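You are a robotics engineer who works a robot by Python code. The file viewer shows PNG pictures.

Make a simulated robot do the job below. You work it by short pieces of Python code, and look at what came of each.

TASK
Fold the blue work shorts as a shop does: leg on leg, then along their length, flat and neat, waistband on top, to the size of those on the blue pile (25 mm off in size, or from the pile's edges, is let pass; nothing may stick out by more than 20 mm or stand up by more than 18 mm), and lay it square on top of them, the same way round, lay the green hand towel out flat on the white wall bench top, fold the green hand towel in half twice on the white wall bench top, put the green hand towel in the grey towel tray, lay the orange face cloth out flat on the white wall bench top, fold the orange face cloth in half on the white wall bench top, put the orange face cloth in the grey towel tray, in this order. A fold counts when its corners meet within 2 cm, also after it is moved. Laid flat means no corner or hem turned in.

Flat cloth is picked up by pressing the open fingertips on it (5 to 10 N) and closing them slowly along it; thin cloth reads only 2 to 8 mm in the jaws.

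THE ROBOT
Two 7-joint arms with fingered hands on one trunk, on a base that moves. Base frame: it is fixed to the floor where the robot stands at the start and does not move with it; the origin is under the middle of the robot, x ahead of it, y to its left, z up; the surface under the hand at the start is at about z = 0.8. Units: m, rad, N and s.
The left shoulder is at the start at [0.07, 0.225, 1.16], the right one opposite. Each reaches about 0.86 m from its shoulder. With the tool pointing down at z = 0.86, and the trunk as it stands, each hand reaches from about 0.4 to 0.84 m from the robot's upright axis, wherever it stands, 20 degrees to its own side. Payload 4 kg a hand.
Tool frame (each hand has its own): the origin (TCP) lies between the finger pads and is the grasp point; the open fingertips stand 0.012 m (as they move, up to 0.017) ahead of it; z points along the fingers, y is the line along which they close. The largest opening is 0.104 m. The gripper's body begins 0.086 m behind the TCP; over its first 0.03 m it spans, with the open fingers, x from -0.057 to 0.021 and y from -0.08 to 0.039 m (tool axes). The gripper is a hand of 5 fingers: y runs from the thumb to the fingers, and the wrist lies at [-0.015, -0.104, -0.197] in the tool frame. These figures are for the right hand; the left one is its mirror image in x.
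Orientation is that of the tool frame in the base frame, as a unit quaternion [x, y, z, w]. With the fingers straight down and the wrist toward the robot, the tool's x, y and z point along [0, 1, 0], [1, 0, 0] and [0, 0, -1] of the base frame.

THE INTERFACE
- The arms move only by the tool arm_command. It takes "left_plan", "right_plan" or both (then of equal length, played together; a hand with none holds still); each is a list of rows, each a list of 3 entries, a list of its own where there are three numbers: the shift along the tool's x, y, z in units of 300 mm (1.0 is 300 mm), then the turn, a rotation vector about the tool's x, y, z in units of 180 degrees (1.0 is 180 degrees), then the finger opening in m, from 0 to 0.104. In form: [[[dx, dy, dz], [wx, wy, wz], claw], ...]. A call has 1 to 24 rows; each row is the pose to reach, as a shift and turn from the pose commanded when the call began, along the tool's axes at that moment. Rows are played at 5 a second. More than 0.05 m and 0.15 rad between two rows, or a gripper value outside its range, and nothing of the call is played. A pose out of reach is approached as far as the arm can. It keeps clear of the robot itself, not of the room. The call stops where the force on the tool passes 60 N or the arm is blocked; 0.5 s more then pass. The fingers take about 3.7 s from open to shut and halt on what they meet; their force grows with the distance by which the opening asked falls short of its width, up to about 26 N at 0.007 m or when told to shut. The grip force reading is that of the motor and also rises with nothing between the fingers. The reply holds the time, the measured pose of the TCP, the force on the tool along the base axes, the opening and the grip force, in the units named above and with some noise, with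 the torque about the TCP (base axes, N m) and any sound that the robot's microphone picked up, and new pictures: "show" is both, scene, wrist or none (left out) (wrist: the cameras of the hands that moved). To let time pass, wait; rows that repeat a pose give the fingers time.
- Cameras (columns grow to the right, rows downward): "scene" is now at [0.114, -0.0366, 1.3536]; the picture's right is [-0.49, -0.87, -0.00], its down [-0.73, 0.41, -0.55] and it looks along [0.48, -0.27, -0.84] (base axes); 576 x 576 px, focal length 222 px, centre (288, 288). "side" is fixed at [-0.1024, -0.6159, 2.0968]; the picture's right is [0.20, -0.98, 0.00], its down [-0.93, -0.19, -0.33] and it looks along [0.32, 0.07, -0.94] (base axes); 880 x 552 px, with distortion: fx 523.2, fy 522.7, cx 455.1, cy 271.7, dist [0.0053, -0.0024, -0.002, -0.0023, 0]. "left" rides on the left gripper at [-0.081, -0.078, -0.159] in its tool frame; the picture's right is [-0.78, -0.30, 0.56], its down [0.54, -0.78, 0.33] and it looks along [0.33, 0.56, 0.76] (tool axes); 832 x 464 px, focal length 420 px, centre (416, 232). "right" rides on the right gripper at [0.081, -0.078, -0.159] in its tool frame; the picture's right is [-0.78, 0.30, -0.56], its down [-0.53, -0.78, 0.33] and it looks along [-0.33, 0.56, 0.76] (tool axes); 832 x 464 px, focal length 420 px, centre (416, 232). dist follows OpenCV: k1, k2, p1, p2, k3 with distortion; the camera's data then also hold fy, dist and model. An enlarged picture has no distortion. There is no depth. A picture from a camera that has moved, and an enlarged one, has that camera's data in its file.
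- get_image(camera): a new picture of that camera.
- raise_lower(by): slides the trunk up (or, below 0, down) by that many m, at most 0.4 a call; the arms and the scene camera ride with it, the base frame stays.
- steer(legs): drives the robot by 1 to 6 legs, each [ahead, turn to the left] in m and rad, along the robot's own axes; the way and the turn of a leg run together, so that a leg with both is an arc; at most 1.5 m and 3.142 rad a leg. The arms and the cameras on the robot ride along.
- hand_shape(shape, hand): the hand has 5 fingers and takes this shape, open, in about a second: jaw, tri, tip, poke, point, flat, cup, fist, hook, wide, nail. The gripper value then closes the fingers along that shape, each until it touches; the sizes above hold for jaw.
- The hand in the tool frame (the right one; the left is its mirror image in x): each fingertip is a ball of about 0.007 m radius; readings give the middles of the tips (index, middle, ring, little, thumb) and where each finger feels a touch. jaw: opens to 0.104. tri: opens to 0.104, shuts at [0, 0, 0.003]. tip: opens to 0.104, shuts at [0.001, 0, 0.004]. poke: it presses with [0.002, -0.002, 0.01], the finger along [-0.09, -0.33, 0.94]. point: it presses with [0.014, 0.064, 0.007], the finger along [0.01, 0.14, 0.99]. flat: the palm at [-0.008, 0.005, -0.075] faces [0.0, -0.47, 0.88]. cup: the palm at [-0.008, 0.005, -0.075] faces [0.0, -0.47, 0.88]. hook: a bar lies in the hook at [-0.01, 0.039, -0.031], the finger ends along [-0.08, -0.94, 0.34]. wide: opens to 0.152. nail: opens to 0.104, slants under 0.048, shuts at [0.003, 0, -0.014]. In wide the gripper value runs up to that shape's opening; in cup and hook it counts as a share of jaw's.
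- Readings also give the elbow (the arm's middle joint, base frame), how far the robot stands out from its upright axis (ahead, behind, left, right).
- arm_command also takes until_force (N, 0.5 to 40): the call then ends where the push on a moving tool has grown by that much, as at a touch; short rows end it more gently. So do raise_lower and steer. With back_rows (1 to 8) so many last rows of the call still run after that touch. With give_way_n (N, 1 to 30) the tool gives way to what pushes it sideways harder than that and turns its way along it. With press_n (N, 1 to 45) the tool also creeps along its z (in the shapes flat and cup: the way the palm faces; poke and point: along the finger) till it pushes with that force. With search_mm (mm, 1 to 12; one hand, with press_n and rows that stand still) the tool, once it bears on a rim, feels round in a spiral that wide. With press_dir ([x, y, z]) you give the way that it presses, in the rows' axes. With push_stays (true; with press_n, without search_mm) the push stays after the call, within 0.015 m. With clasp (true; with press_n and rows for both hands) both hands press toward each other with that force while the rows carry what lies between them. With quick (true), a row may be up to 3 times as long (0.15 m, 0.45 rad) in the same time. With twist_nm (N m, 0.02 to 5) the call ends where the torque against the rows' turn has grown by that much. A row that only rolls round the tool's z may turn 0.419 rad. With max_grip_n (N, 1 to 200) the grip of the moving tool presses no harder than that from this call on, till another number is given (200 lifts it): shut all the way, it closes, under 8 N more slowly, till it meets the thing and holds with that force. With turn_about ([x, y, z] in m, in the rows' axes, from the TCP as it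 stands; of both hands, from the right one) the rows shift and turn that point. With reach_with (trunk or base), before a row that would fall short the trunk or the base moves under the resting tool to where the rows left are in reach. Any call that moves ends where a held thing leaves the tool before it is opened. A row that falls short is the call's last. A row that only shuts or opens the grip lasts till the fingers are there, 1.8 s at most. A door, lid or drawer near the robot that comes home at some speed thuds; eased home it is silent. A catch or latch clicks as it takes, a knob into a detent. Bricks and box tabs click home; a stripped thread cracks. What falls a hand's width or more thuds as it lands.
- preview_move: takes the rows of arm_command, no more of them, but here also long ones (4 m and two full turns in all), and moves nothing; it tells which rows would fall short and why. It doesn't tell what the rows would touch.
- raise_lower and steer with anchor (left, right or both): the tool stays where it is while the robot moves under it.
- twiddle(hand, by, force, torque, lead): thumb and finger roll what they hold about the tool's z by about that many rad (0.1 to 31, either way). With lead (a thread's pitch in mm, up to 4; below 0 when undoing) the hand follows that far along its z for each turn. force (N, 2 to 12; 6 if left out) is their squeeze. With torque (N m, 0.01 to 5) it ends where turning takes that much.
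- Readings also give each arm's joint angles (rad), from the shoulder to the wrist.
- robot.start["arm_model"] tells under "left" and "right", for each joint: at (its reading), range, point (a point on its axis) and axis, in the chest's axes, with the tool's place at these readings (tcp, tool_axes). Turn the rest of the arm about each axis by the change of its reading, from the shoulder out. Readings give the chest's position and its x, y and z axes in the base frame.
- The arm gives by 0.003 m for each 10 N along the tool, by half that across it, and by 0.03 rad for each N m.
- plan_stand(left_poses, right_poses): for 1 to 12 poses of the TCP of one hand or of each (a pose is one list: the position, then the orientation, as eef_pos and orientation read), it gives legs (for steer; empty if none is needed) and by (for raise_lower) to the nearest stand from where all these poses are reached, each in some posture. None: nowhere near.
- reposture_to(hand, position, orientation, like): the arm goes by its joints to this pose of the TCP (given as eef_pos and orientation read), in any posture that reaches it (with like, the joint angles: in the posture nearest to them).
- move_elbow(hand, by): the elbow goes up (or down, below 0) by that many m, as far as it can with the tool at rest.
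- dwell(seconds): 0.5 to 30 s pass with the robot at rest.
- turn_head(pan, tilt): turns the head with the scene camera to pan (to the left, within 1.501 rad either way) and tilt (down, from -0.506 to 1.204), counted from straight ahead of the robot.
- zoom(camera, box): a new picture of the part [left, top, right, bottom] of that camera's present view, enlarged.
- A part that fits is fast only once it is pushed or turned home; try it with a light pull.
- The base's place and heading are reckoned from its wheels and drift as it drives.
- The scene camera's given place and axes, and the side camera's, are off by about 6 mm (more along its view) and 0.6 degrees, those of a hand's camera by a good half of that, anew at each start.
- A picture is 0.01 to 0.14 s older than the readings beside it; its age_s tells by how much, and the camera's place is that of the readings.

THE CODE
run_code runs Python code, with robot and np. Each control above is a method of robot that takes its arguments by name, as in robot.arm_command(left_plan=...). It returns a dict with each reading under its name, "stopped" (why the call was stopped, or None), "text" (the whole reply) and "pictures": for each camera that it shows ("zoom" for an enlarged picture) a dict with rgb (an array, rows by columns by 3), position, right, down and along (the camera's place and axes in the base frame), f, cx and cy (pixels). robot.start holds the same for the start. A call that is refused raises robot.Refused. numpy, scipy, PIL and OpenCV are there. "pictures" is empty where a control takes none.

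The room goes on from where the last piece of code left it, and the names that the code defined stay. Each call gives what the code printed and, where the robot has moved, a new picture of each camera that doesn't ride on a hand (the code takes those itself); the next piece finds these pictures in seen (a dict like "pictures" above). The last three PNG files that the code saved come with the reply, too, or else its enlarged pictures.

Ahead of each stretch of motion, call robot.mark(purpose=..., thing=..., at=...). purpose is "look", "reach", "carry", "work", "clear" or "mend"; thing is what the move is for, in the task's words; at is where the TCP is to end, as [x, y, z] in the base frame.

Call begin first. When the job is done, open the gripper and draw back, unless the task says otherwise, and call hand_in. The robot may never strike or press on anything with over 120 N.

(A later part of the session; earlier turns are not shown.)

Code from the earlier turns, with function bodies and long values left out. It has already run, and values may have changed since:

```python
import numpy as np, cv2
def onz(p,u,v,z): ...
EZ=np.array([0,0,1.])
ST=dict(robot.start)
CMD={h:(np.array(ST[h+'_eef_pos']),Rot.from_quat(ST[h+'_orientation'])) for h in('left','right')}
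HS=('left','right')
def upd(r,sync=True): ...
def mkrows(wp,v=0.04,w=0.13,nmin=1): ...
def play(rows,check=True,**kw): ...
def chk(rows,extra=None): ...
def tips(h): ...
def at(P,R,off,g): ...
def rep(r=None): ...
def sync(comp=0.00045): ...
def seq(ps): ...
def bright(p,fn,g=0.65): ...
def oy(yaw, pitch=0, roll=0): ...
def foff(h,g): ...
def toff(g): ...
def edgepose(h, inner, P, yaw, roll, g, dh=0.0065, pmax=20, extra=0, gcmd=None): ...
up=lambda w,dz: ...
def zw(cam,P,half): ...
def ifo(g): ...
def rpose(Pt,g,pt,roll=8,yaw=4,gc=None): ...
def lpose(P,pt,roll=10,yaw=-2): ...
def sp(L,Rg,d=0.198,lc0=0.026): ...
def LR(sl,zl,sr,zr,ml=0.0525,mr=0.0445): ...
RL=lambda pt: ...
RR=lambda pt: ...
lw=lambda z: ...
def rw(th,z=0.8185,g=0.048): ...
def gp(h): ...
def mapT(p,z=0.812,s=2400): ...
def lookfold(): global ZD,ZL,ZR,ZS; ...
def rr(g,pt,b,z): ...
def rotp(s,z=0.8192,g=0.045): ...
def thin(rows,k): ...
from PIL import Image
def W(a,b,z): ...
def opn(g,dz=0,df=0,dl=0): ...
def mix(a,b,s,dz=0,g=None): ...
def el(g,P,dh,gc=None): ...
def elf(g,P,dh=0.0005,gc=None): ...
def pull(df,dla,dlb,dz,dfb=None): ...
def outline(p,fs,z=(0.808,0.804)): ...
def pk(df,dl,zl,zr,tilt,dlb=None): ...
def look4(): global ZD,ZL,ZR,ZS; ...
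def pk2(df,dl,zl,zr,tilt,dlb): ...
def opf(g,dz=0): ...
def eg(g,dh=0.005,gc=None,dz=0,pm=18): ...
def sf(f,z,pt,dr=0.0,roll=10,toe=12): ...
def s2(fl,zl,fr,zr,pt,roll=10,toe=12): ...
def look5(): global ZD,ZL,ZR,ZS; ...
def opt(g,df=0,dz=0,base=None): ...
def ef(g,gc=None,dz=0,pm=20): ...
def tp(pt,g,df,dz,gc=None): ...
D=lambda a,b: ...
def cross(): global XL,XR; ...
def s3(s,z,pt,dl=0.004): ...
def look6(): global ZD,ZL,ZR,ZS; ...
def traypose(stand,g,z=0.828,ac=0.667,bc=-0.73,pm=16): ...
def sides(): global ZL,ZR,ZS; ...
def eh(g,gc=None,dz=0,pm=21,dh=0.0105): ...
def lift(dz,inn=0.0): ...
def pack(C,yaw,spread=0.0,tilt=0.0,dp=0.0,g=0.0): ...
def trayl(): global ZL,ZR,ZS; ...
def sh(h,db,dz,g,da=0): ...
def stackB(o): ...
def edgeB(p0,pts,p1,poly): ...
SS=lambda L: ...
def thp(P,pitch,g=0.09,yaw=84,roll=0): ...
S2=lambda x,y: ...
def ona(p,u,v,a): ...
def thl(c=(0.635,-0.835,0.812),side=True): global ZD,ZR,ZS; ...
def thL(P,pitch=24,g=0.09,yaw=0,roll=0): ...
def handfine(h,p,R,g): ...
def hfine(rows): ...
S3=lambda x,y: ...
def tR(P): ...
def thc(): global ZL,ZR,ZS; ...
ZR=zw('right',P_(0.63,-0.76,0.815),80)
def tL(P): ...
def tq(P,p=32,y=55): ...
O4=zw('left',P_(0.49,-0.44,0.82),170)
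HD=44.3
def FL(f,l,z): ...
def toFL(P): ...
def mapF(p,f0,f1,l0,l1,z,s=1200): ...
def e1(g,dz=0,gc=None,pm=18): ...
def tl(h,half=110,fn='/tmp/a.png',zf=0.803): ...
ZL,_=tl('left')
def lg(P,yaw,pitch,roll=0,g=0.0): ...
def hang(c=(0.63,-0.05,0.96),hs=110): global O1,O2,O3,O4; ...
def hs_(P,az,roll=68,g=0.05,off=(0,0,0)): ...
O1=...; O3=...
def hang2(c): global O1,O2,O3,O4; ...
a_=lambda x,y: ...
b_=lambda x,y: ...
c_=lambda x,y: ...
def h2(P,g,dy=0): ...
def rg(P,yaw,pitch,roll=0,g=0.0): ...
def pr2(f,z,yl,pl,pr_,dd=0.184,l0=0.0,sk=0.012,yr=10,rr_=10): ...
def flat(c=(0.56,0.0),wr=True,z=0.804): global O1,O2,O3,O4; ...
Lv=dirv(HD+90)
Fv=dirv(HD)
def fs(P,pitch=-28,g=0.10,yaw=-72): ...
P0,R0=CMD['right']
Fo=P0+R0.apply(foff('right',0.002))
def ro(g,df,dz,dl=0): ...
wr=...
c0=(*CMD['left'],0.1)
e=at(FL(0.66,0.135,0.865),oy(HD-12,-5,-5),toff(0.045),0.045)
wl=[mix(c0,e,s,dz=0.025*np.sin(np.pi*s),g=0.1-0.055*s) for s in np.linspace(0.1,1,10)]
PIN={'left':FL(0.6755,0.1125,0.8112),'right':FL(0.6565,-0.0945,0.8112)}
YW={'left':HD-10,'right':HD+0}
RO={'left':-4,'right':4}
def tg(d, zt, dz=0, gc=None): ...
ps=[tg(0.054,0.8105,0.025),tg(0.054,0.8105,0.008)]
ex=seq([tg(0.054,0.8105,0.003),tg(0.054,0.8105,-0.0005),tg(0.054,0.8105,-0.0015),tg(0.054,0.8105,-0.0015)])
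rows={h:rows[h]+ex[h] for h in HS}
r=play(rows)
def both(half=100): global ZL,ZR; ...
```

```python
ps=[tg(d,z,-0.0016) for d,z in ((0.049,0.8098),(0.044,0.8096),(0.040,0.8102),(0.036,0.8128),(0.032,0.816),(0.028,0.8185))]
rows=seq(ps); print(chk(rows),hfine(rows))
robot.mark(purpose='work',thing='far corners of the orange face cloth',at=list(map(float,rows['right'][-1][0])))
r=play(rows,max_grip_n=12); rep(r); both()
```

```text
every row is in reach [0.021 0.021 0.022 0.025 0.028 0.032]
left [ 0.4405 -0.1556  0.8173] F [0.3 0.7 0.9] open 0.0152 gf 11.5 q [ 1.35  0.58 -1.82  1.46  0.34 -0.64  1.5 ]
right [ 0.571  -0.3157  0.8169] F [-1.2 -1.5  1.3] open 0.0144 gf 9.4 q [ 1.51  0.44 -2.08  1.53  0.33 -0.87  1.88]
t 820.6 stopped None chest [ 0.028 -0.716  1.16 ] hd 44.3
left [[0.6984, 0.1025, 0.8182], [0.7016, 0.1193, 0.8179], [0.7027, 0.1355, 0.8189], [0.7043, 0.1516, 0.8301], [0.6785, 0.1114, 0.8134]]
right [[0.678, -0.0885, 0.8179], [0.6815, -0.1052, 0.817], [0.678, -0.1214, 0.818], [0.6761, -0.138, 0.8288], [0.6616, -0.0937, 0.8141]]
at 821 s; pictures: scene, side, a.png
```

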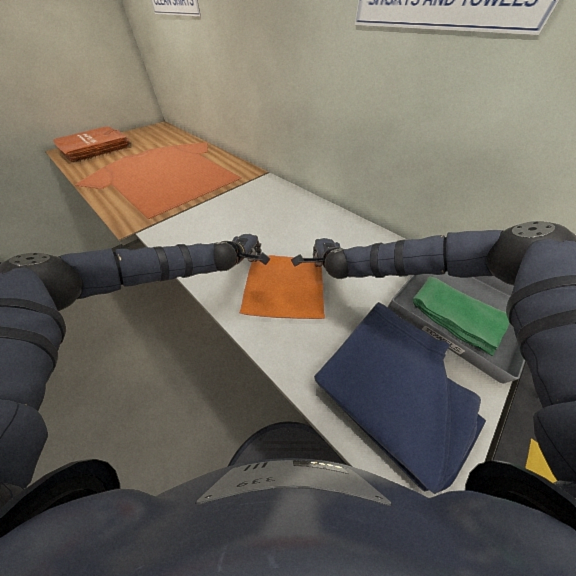

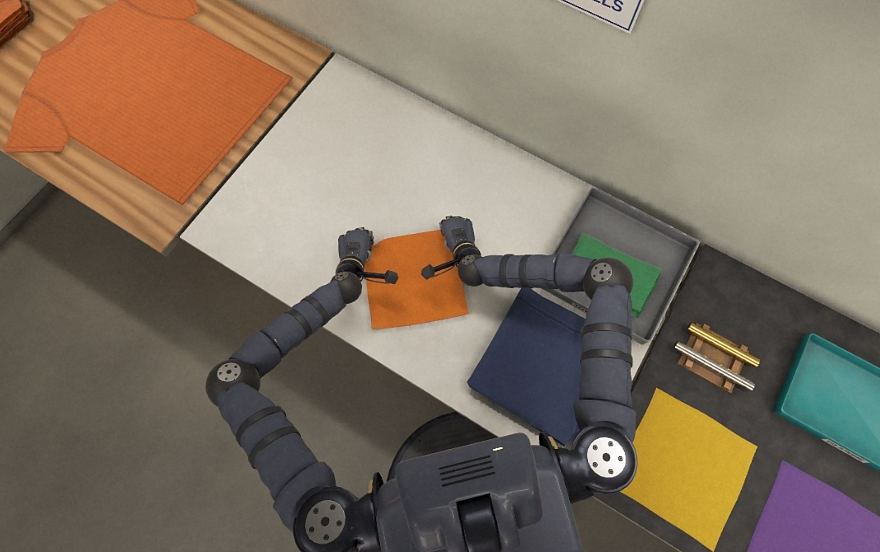

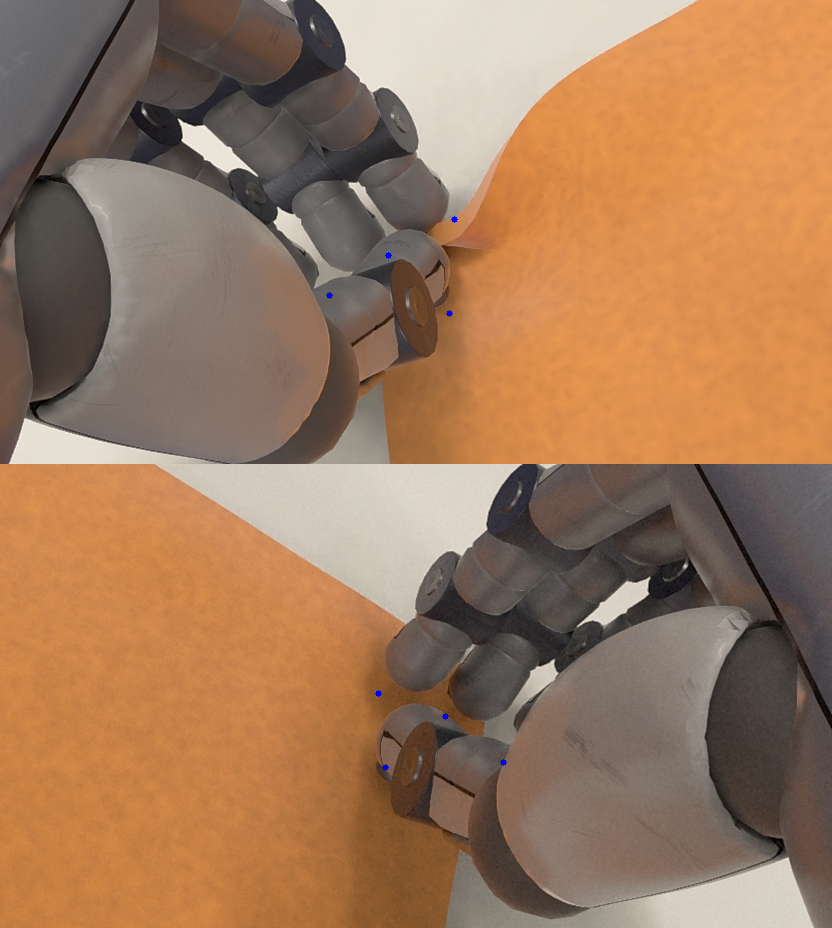

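```python
a=zw('right',tips('left')[4],50); b=zw('left',tips('right')[4],50); c=zw('left',tips('left')[0],45)
bright({'rgb':np.vstack([a['rgb'],c['rgb']])},'/tmp/a.png',0.7); flat((0.6,0.0),wr=False)
```

```text
at 821 s; pictures: a.png, b.png
```

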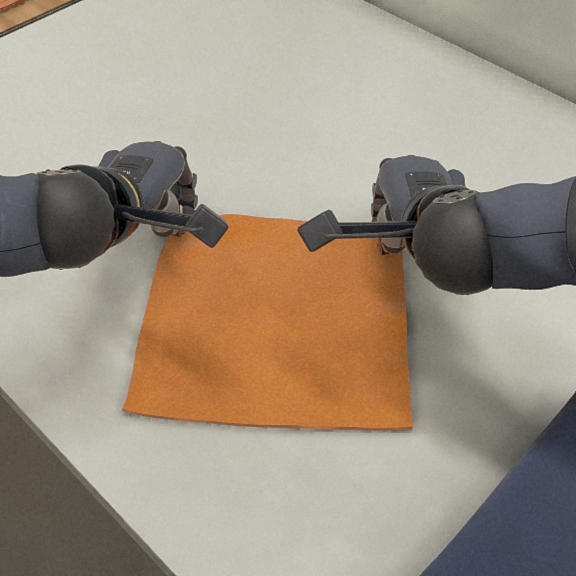

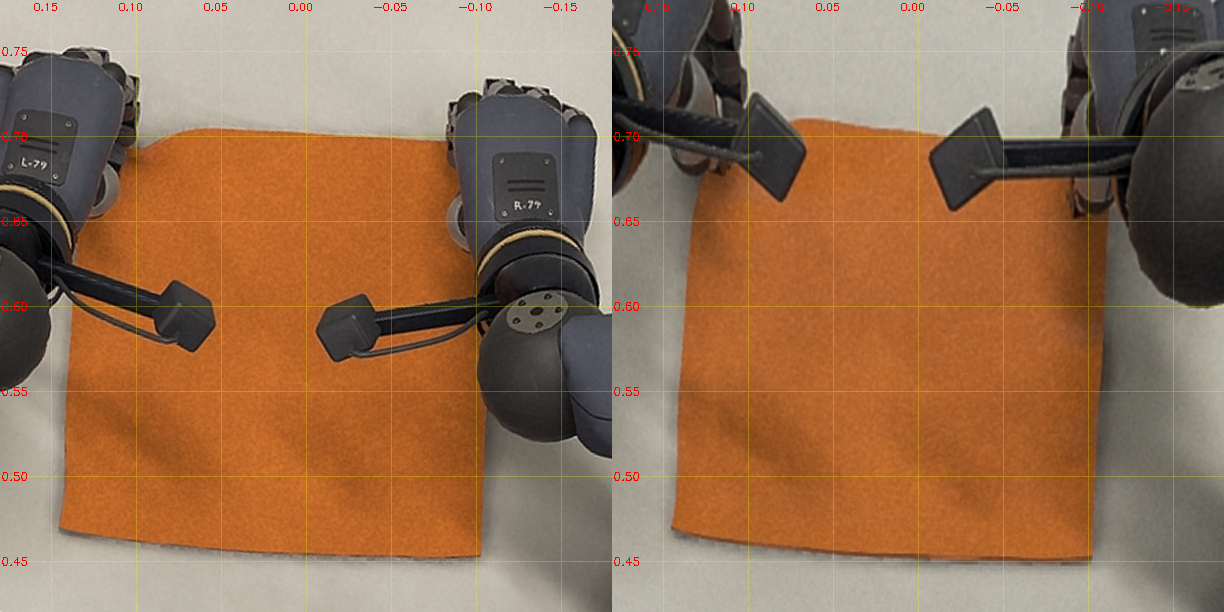

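```python
bright({'rgb':np.vstack([a['rgb'],c['rgb']])},'/tmp/d.png',0.7)
print(ST.get('left_touch'),ST.get('right_touch'),r.get('left_touch'),r.get('right_touch')); print(r['text'][:1500])
```

```text
[None, None, None, None, [-0.0034, -0.0361, 0.0116]] [None, None, None, None, [0.0039, -0.0366, 0.0117]] None None
time_s: 820.6
left_eef_pos: [0.3646, -0.303, 0.8173]
left_orientation: [0.618, 0.769, 0.104, 0.125]
left_force: [0.5, 0.6, 0.9]
left_torque: [0.11, 0.15, 0.1]
left_opening: 0.0152
left_gripper_force: 11.5
left_shape: jaw
left_fingertips: [[-0.0061, 0.012, 0.0034], [0.011, 0.0121, 0.0026], [0.027, 0.0107, 0.0001], [0.0423, 0.013, -0.012], [-0.001, -0.0096, 0.001]]
left_joint angles: [1.346, 0.576, -1.82, 1.459, 0.339, -0.644, 1.496]
left_elbow: [-0.055, -0.184, 1.091]
right_eef_pos: [0.4289, -0.4993, 0.8169]
right_orientation: [0.538, 0.827, 0.149, 0.058]
right_force: [-1.7, -1.0, 1.3]
right_torque: [-0.03, 0.05, 0.13]
right_opening: 0.0144
right_gripper_force: 9.4
right_shape: jaw
right_fingertips: [[0.0062, 0.0089, 0.0023], [-0.0106, 0.012, 0.0031], [-0.0266, 0.0089, -0.0001], [-0.0424, 0.0104, -0.012], [0.0011, -0.0079, 0.0005]]
right_joint angles: [1.508, 0.443, -2.08, 1.532, 0.333, -0.871, 1.881]
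right_elbow: [0.26, -0.853, 1.13]
left joints allow a turn about the tool's z of: [1.92, -2.269]
right joints allow a turn about the tool's z of: [2.269, -2.443]
trunk travel left (down, up): [-0.655, 0.285]
robot x, y, heading: [-0.2229, -0.6754, 0.406]
stands out: [0.73, 0.27, 0.46, 0.43]
chest position: [-0.2221, -0.678, 1.1595]
chest axes: [[0.9192, 0.3939, -0.0003], [-0.3939, 0.9192, -0.0003], [0.0001, 0.0004, 1.0]]
head pan, tilt: [0.0, 0.901]
at 821 s; pictures: d.png
```

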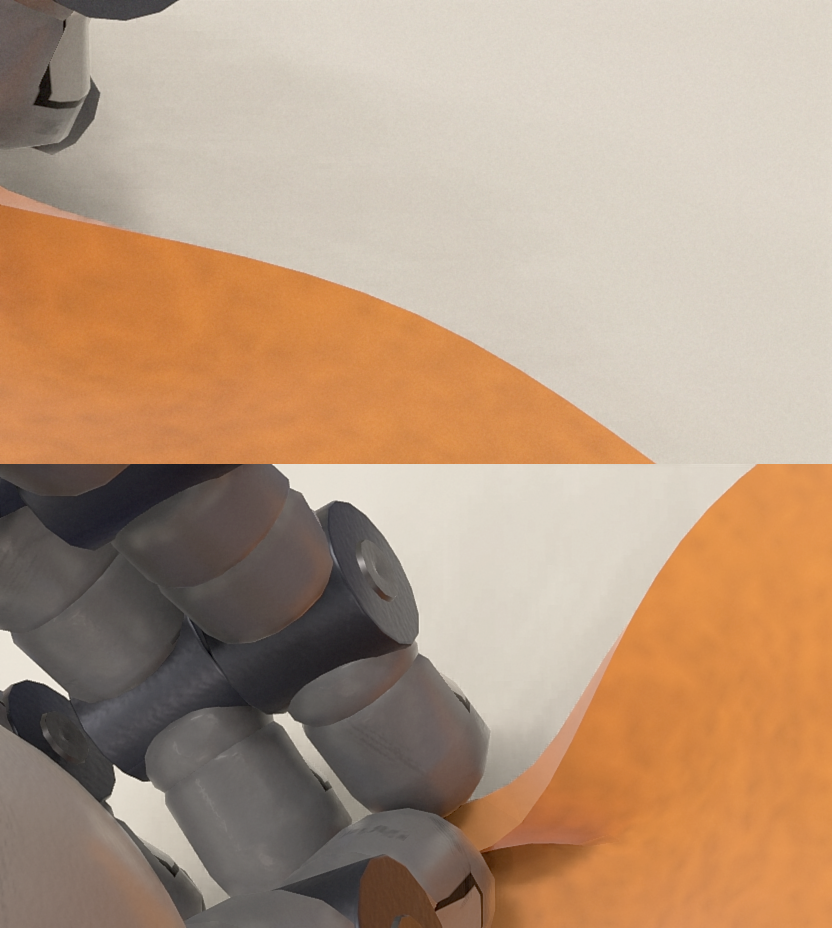

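```python
ps=[tg(0.033,0.8185,0.0),tg(0.038,0.8185,0.002),tg(0.043,0.8175,0.005),tg(0.046,0.815,0.008),tg(0.046,0.812,0.011)]
rows=seq(ps); robot.mark(purpose='mend',thing='far corners of the orange face cloth',at=list(map(float,rows['right'][-1][0])))
r=play(rows); rep(r); both(110)
```

```text
left [ 0.4493 -0.1488  0.8265] F [ 0.1  1.7 -1.3] open 0.0293 gf 0.1 q [ 1.54  0.44 -1.99  1.25  1.08 -0.61  1.05]
right [ 0.5783 -0.3083  0.8261] F [-0.6 -1.1 -0.4] open 0.0312 gf 0.1 q [ 1.62  0.36 -2.13  1.35  0.94 -0.72  1.48]
t 822.8 stopped None chest [ 0.028 -0.717  1.159] hd 44.3
left [[0.7197, 0.0992, 0.825], [0.7222, 0.1167, 0.8236], [0.7258, 0.1319, 0.8267], [0.7305, 0.1487, 0.8374], [0.6757, 0.1137, 0.8226]]
right [[0.7032, -0.0885, 0.8231], [0.7033, -0.1057, 0.8225], [0.7019, -0.1211, 0.8262], [0.704, -0.1386, 0.8363], [0.6558, -0.0947, 0.822]]
at 823 s; pictures: scene, side, a.png
```

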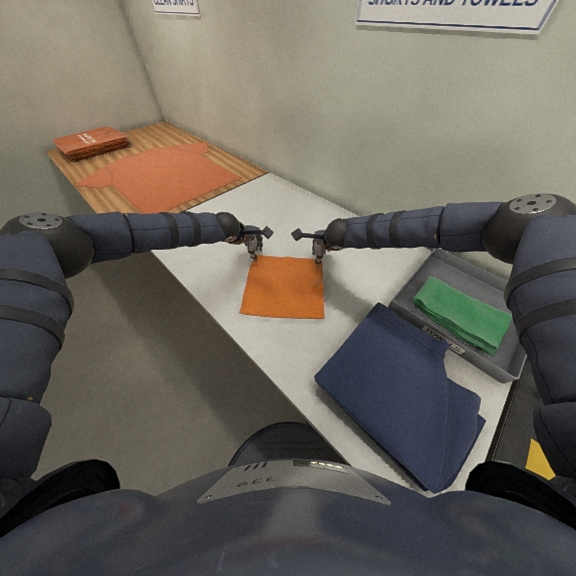

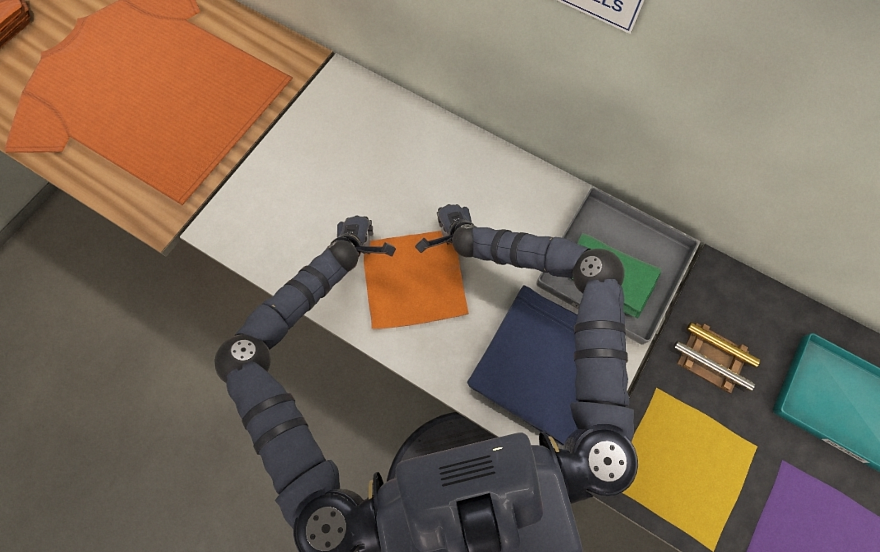

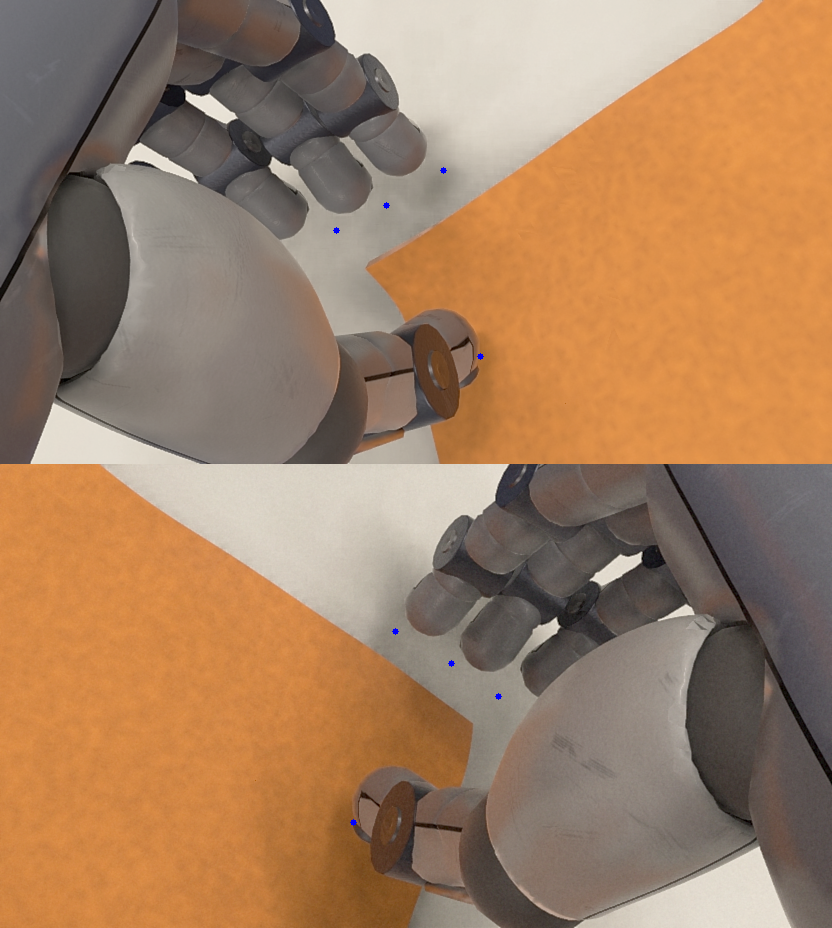

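```python
cL=toFL(onz(ZL,367,266,0.805)); eL=toFL(onz(ZL,470,205,0.803)); cR=toFL(onz(ZR,473,724-464,0.803)); eR=toFL(onz(ZR,385,655-464,0.803)); print(cL.round(4),eL.round(4),cR.round(4),eR.round(4))
G={}
for h,c,e,s in (('left',cL,eL,1),('right',cR,eR,-1)):
    l=c[1]-s*0.0085; f=np.interp(s*l,[s*e[1],s*c[1]],[e[0],c[0]])-0.005
    G[h]=at(FL(f,l,0.8112),oy(HD+(-8 if h=='left' else 0),1.2,-s*2.0),foff(h,0.025),0.025); print(h,f,l)
rows=mkrows({h:[up(G[h],0.008),up(G[h],0.001)] for h in HS},v=0.007); print(len(rows['left']),hfine(rows))
```

```text
[0.7105 0.1277 0.805 ] [0.7073 0.098  0.803 ] [ 0.6913 -0.1163  0.803 ] [ 0.6959 -0.0881  0.803 ]
left 0.7045754207957018 0.11921104067344704
right 0.6877164190749873 -0.10778763366523827
4 [0.02  0.017 0.011 0.011]
at 823 s; pictures: none, as the robot has not moved
```

```python
robot.mark(purpose='work',thing='far corners of the orange face cloth',at=list(map(float,G['right'][0])))
for h in HS: rows[h]+= [up(G[h],-0.001),up(G[h],-0.0018)]
r=play(rows); print({h:(r[h+'_force'],np.array([toFL(x) for x in tips(h)]).round(4)[[0,1,4]].tolist()) for h in HS})
rows={h:[(CMD[h][0],CMD[h][1],g) for g in (0.021,0.017,0.013,0.009,0.005,0.0,0.0,0.0)] for h in HS}
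r=play(rows,press_n=7,max_grip_n=14); rep(r); both(80)
```

```text
{'left': ([1.2, 1.5, 3.8], [[0.7006, 0.1013, 0.812], [0.7048, 0.1183, 0.8105], [0.6637, 0.1134, 0.8121]]), 'right': ([0.0, -0.7, 4.5], [[0.6871, -0.0906, 0.8122], [0.6862, -0.1078, 0.8114], [0.6494, -0.0971, 0.8115]])}
left [ 0.438  -0.1584  0.8128] F [1.2 1.7 6.5] open 0.008 gf 13.9 q [ 1.52  0.44 -2.    1.28  1.   -0.67  1.13]
right [ 0.5716 -0.3173  0.8123] F [-0.4  0.6  8.2] open 0.0095 gf 13.9 q [ 1.6   0.35 -2.14  1.35  0.94 -0.75  1.48]
t 828.1 stopped None chest [ 0.027 -0.718  1.159] hd 44.3
left [[0.6933, 0.1035, 0.8101], [0.6958, 0.1199, 0.8099], [0.6934, 0.1365, 0.8123], [0.6972, 0.1533, 0.8232], [0.6806, 0.1099, 0.8135]]
right [[0.6757, -0.0919, 0.8105], [0.6776, -0.1077, 0.8102], [0.6755, -0.1233, 0.8112], [0.6778, -0.1394, 0.823], [0.6679, -0.0958, 0.8132]]
at 828 s; pictures: scene, side, a.png
```

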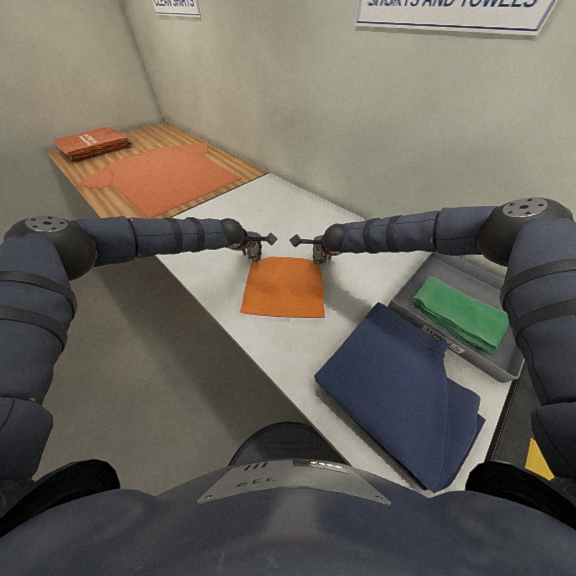

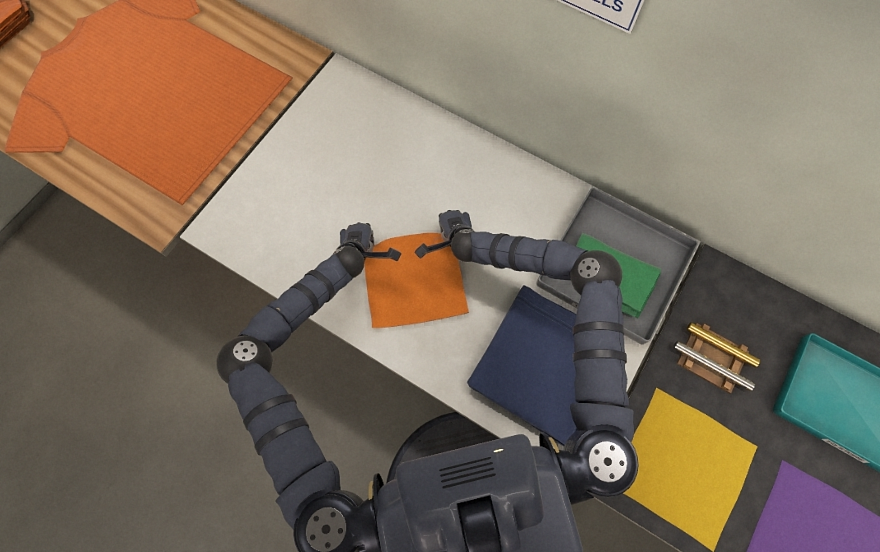

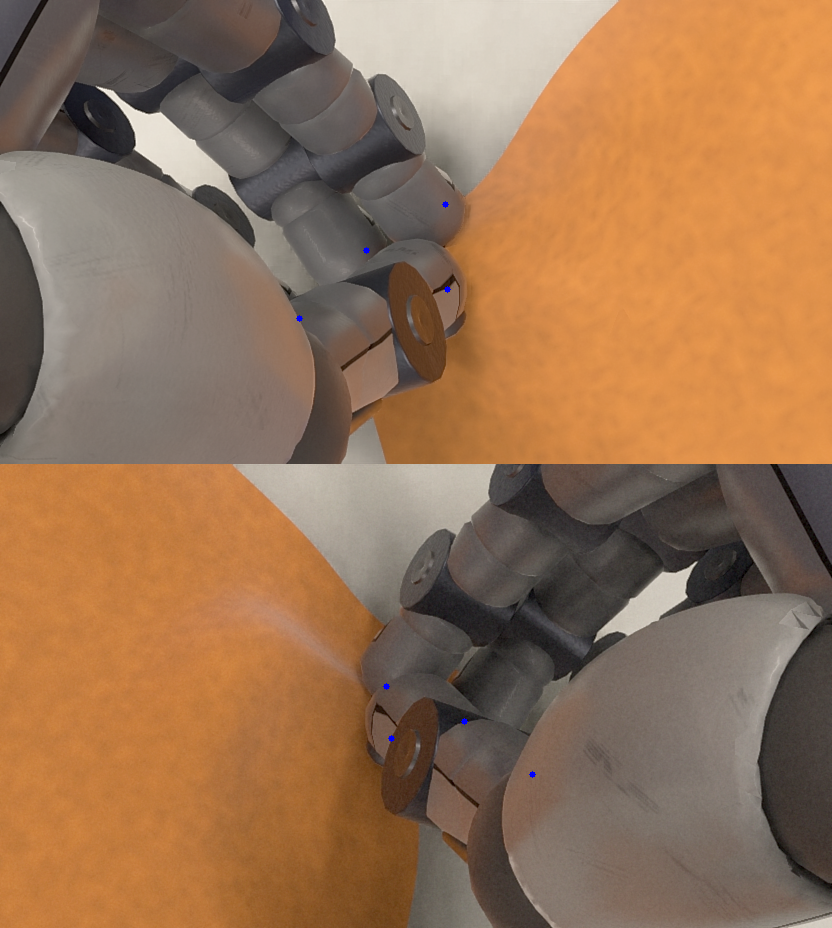

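```python
sync(); rows=mkrows({h:[up((*CMD[h],0.0),0.02)] for h in HS},v=0.006)
robot.mark(purpose='work',thing='far corners of the orange face cloth',at=list(map(float,rows['right'][-1][0])))
r=play(rows); rep(r); both(90)
```

```text
STOPPED stopped in row 4 (right hand): the held thing left the tool; the commanded pose is now the measured one
left [ 0.4374 -0.1579  0.8277] F [ 1.1  0.1 -0.2] open 0.0068 gf 13.8 q [ 1.55  0.45 -1.98  1.31  1.04 -0.7   1.11]
right [ 0.5715 -0.3176  0.8276] F [-0.4 -1.  -1.4] open 0.0 gf 7.3 q [ 1.64  0.36 -2.12  1.38  0.98 -0.77  1.45]
t 829.4 stopped stopped in row 4 (right hand): the held thing left the tool; the commanded pose is now the measured one chest [ 0.028 -0.717  1.159] hd 44.3
left [[0.6886, 0.1042, 0.8264], [0.6957, 0.1206, 0.8247], [0.6932, 0.1372, 0.8272], [0.6972, 0.154, 0.8381], [0.6818, 0.111, 0.8277]]
right [[0.6752, -0.0898, 0.823], [0.6742, -0.1087, 0.8235], [0.6708, -0.1234, 0.8267], [0.6723, -0.1401, 0.838], [0.6631, -0.0966, 0.8244]]
at 830 s; pictures: scene, side, a.png
```

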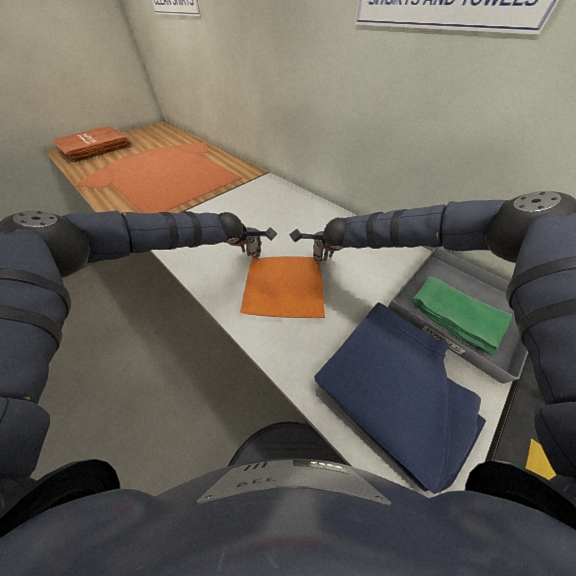

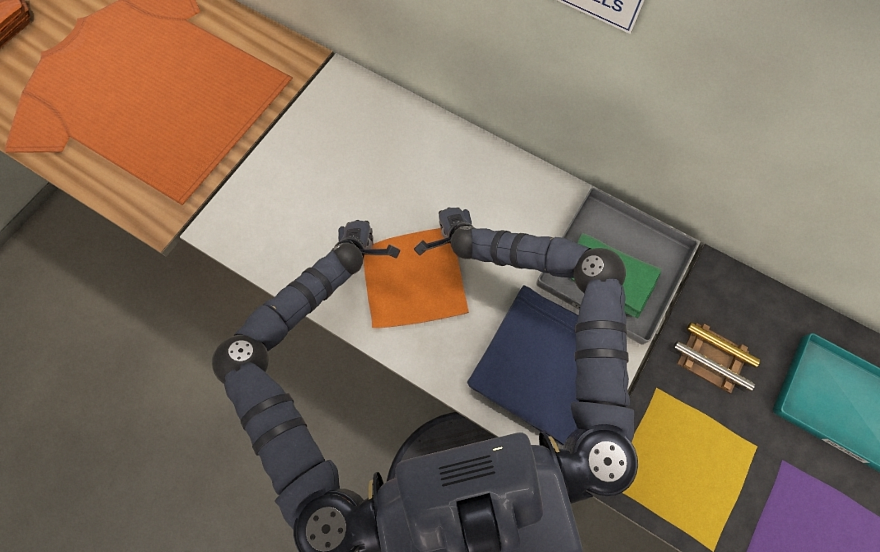

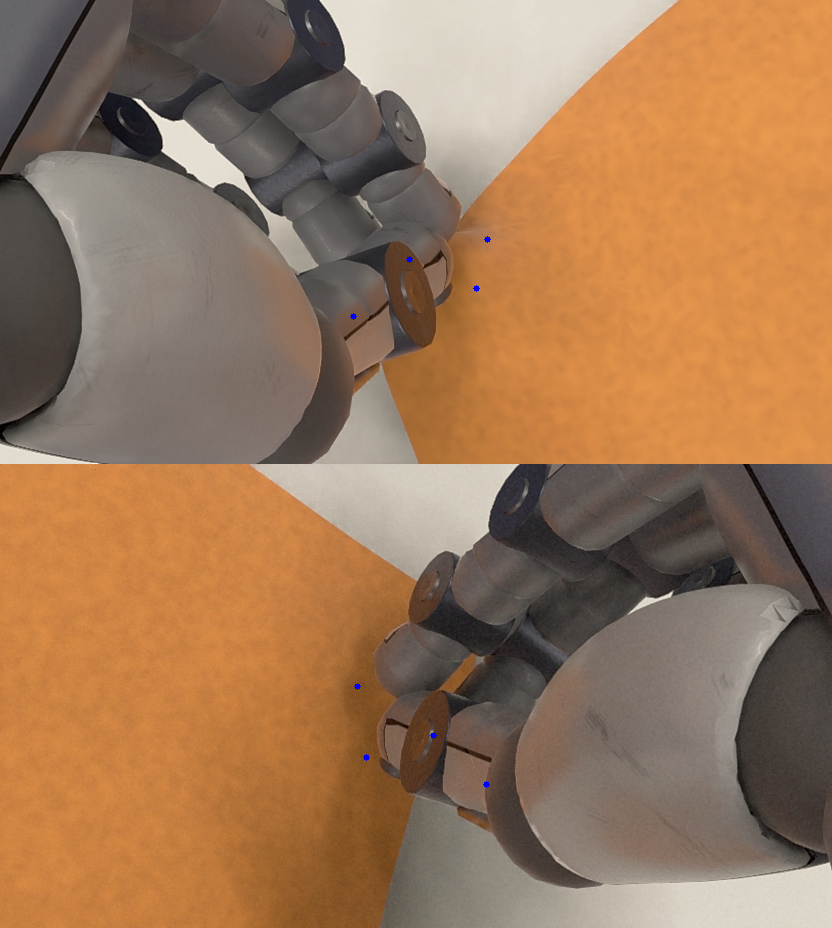

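```python
sync(); B0={h:CMD[h] for h in HS}
rows={h:[(B0[h][0]+EZ*dz,B0[h][1],g) for g,dz in ((0.008,-0.003),(0.014,-0.005),(0.020,-0.005),(0.026,-0.004),(0.032,-0.003),(0.038,-0.002),(0.044,-0.001),(0.048,0.0),(0.048,0.0))] for h in HS}
robot.mark(purpose='mend',thing='far corners of the orange face cloth',at=list(map(float,rows['right'][-1][0])))
r=play(rows); rep(r); both(120)
```

```text
left [ 0.4375 -0.1583  0.828 ] F [ 0.1  1.  -0.1] open 0.0464 gf 0.0 q [ 1.55  0.45 -1.98  1.31  1.03 -0.71  1.11]
right [ 0.5715 -0.3176  0.8272] F [-0.4 -0.3 -0.5] open 0.0467 gf 0.0 q [ 1.63  0.36 -2.12  1.38  0.98 -0.78  1.44]
t 832.6 stopped None chest [ 0.028 -0.717  1.159] hd 44.3
left [[0.7125, 0.1009, 0.8249], [0.7156, 0.117, 0.8238], [0.7177, 0.1339, 0.8276], [0.7216, 0.149, 0.8388], [0.6518, 0.1155, 0.824]]
right [[0.6991, -0.0896, 0.8245], [0.6993, -0.1071, 0.8235], [0.6998, -0.1242, 0.8271], [0.7005, -0.1412, 0.8377], [0.6354, -0.0961, 0.8241]]
at 833 s; pictures: scene, side, a.png
```

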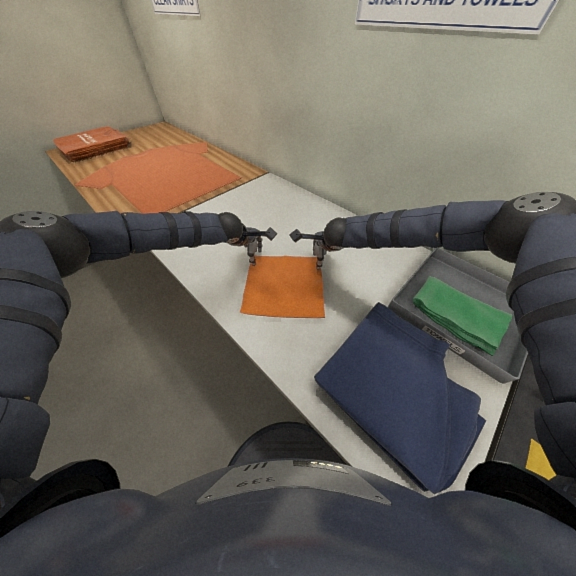

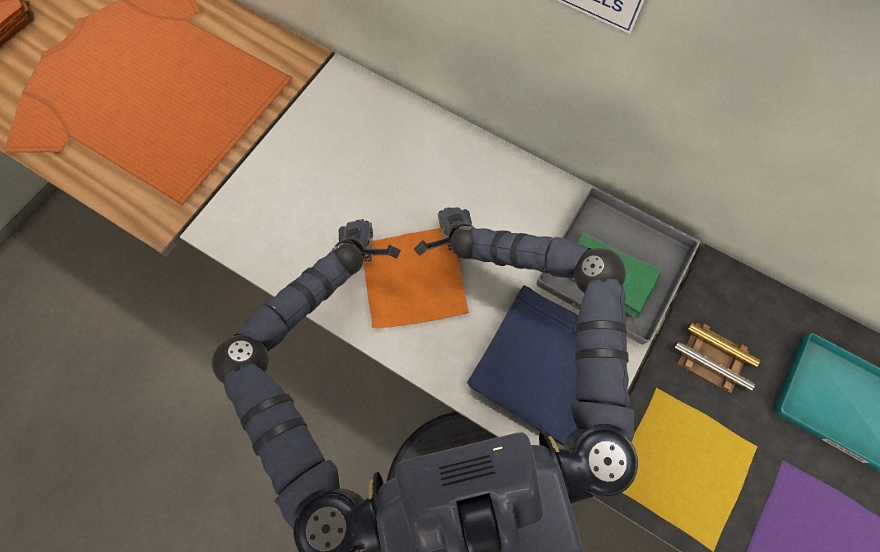

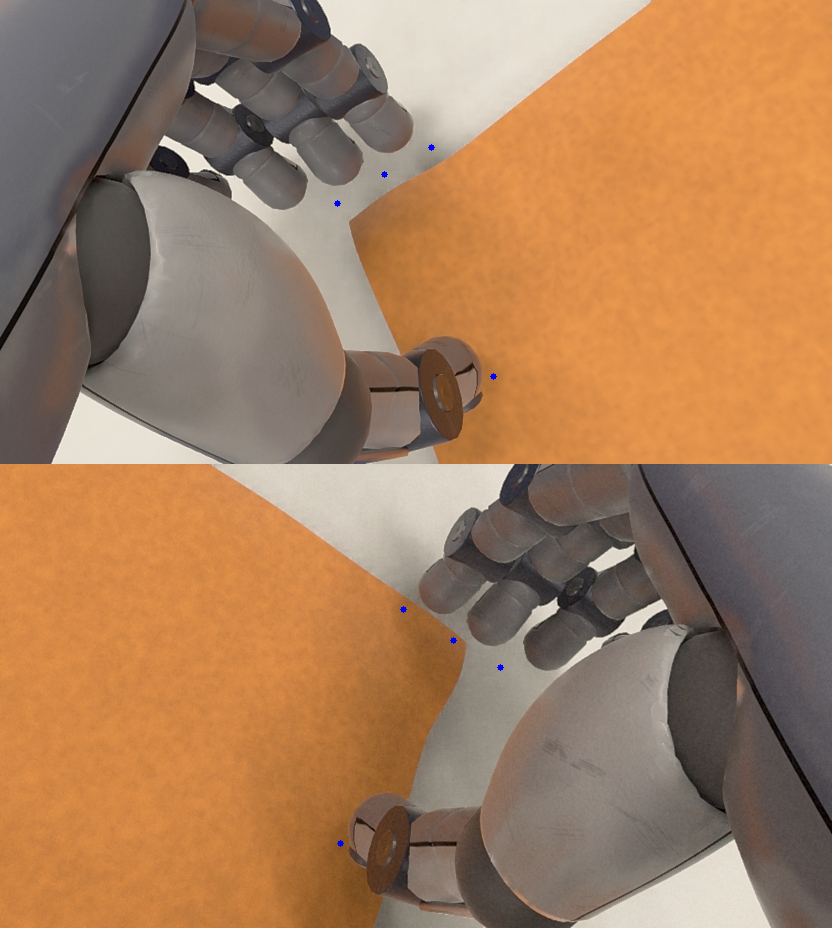

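```python
cL=toFL(onz(ZL,350,222,0.803)); eL=toFL(onz(ZL,450,160,0.803)); cR=toFL(onz(ZR,467,646-464,0.803)); eR=toFL(onz(ZR,400,598-464,0.803)); sL=toFL(onz(ZL,398,340,0.803)); sR=toFL(onz(ZR,415,780-464,0.803)); print(cL.round(4),eL.round(4),sL.round(4),cR.round(4),eR.round(4),sR.round(4))
PIN={'left':FL(eL[0]-0.046,sL[1]-0.018,0.8115),'right':FL(eR[0]-0.046,min(sR[1],cR[1])+0.018,0.8115)}; YW={'left':HD-9,'right':HD+1}; RO={'left':-3,'right':3}
print({h:toFL(PIN[h]).round(4) for h in HS})
def e2(g,dz=0,pm=14): return {h:edgepose(h,'t',PIN[h]+EZ*dz,YW[h],RO[h],g,dh=0.003,pmax=pm) for h in HS}
rows=mkrows(seq([e2(0.05,0.010)]),v=0.008); ex=seq([e2(0.05,0.004),e2(0.05,0.0),e2(0.05,-0.0018),e2(0.05,-0.0018)]); rows={h:rows[h]+ex[h] for h in HS}
cl_=seq([e2(g,-0.0018) for g in list(np.arange(0.045,0.004,-0.005))+[0.0]*4]); print(hfine(rows),hfine(cl_),chk(rows,cl_))
```

```text
[0.7101 0.1328 0.803 ] [0.7058 0.0981 0.803 ] [0.673  0.1342 0.803 ] [ 0.7001 -0.1119  0.803 ] [ 0.7018 -0.0875  0.803 ] [ 0.6577 -0.1095  0.803 ]
{'left': array([0.6598, 0.1162, 0.8115]), 'right': array([ 0.6558, -0.0939,  0.8115])}
[0.013 0.014 0.016 0.016 0.016 0.016 0.016] [0.016 0.016 0.017 0.017 0.017 0.018 0.018 0.018 0.018 0.018 0.018 0.018
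 0.018] every row is in reach
at 833 s; pictures: scene, side
```

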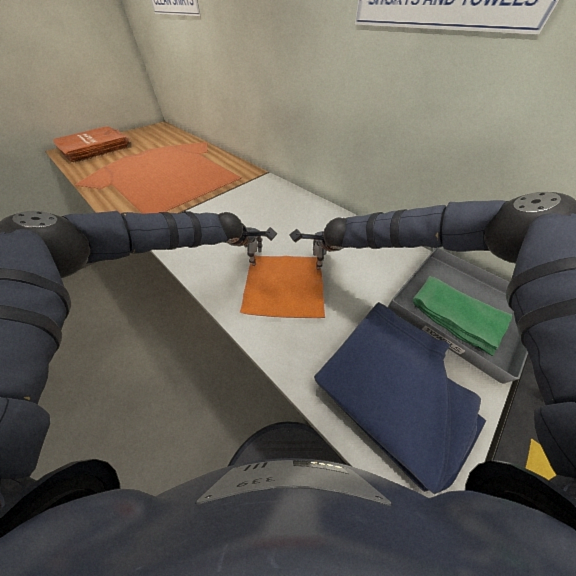

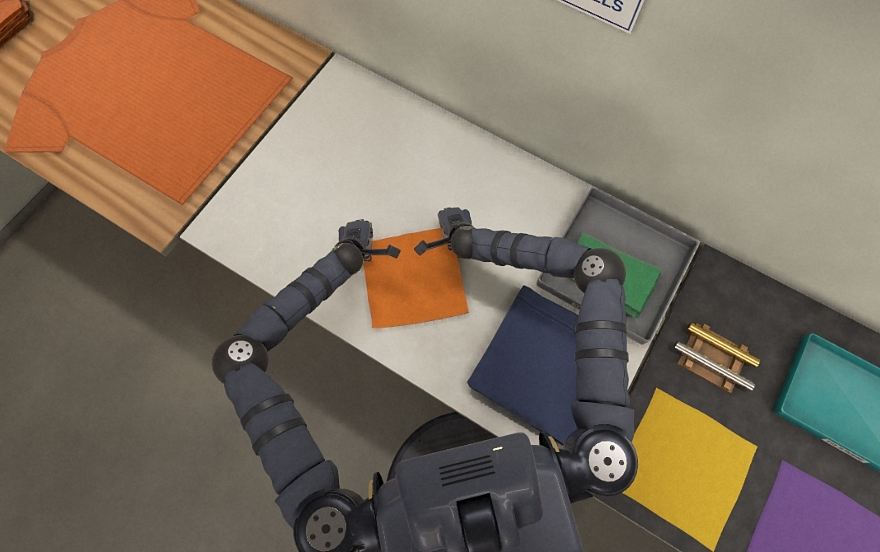

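```python
robot.mark(purpose='work',thing='far corners of the orange face cloth',at=list(map(float,cl_['right'][-1][0])))
r=play(rows,max_grip_n=200); print({h:(r[h+'_force'][2],np.array([toFL(x) for x in tips(h)]).round(4)[[0,1,4],2].tolist()) for h in HS})
r=play(seq([e2(g,-0.002) for g in (0.045,0.04,0.035,0.03,0.025,0.02,0.016)])); rep(r); both(90)
```

```text
{'left': (2.4, [0.8091, 0.8085, 0.8108]), 'right': (4.1, [0.8095, 0.8086, 0.8113])}
left [ 0.4298 -0.1614  0.8121] F [1.6 1.4 1.1] open 0.016 gf 7.6 q [ 1.52  0.44 -1.96  1.26  1.16 -0.7   0.98]
right [ 0.572  -0.3122  0.8127] F [0.7 1.  2.1] open 0.0148 gf 7.2 q [ 1.6   0.33 -2.12  1.27  1.14 -0.73  1.29]
t 836.3 stopped None chest [ 0.028 -0.717  1.16 ] hd 44.3
left [[0.688, 0.1062, 0.8084], [0.6915, 0.1228, 0.8077], [0.6916, 0.139, 0.8102], [0.6956, 0.155, 0.8212], [0.673, 0.1127, 0.8134]]
right [[0.6861, -0.0863, 0.8087], [0.6845, -0.1036, 0.8085], [0.6837, -0.1196, 0.8106], [0.6867, -0.1363, 0.8216], [0.6691, -0.0909, 0.814]]
at 836 s; pictures: scene, side, a.png
```

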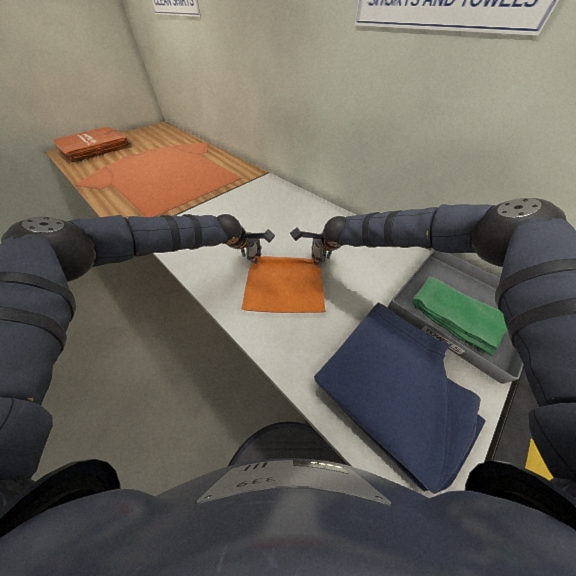

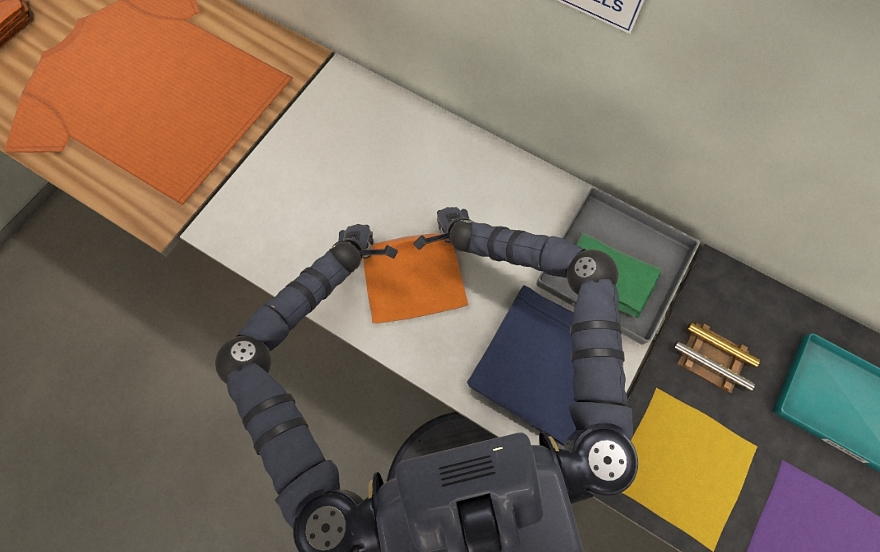

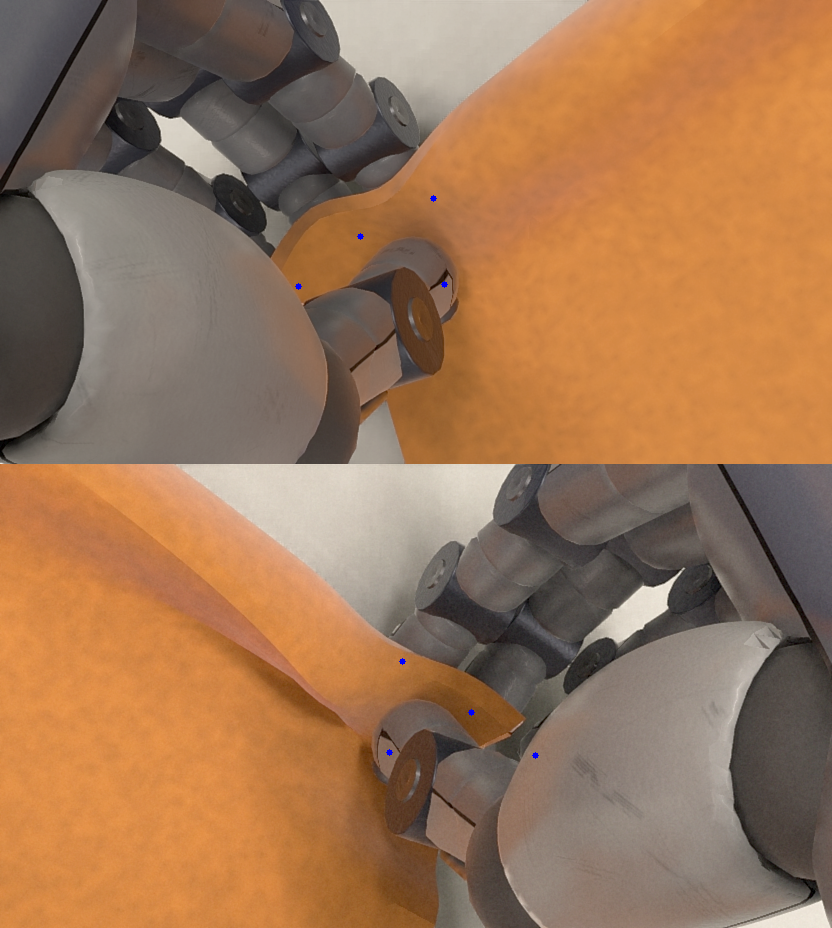

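```python
rows={h:[(CMD[h][0],CMD[h][1],g) for g in (0.01,0.004,0,0,0)] for h in HS}
r=play(rows); rep(r); both(90); flat((0.6,0.0),wr=False); both(90)
```

```text
left [ 0.4306 -0.1613  0.8128] F [ 1.3 -0.   3.5] open 0.0068 gf 26.5 q [ 1.52  0.44 -1.96  1.25  1.16 -0.7   0.98]
right [ 0.5721 -0.3129  0.8135] F [-0.2  1.5  3.5] open 0.0046 gf 25.9 q [ 1.6   0.33 -2.12  1.27  1.13 -0.73  1.29]
t 838.6 stopped None chest [ 0.027 -0.717  1.16 ] hd 44.3
left [[0.6867, 0.1022, 0.8091], [0.6892, 0.1228, 0.8094], [0.6868, 0.1394, 0.8102], [0.6906, 0.1556, 0.8225], [0.6734, 0.1116, 0.8137]]
right [[0.6834, -0.0924, 0.8094], [0.6802, -0.1041, 0.809], [0.6757, -0.1209, 0.812], [0.6783, -0.1372, 0.8229], [0.6683, -0.0951, 0.8138]]
left [[0.6867, 0.1022, 0.8091], [0.6892, 0.1228, 0.8094], [0.6868, 0.1394, 0.8102], [0.6906, 0.1556, 0.8225], [0.6734, 0.1116, 0.8137]]
right [[0.6834, -0.0924, 0.8094], [0.6802, -0.1041, 0.809], [0.6757, -0.1209, 0.812], [0.6783, -0.1372, 0.8229], [0.6683, -0.0951, 0.8138]]
at 839 s; pictures: scene, side, b.png, a.png
```

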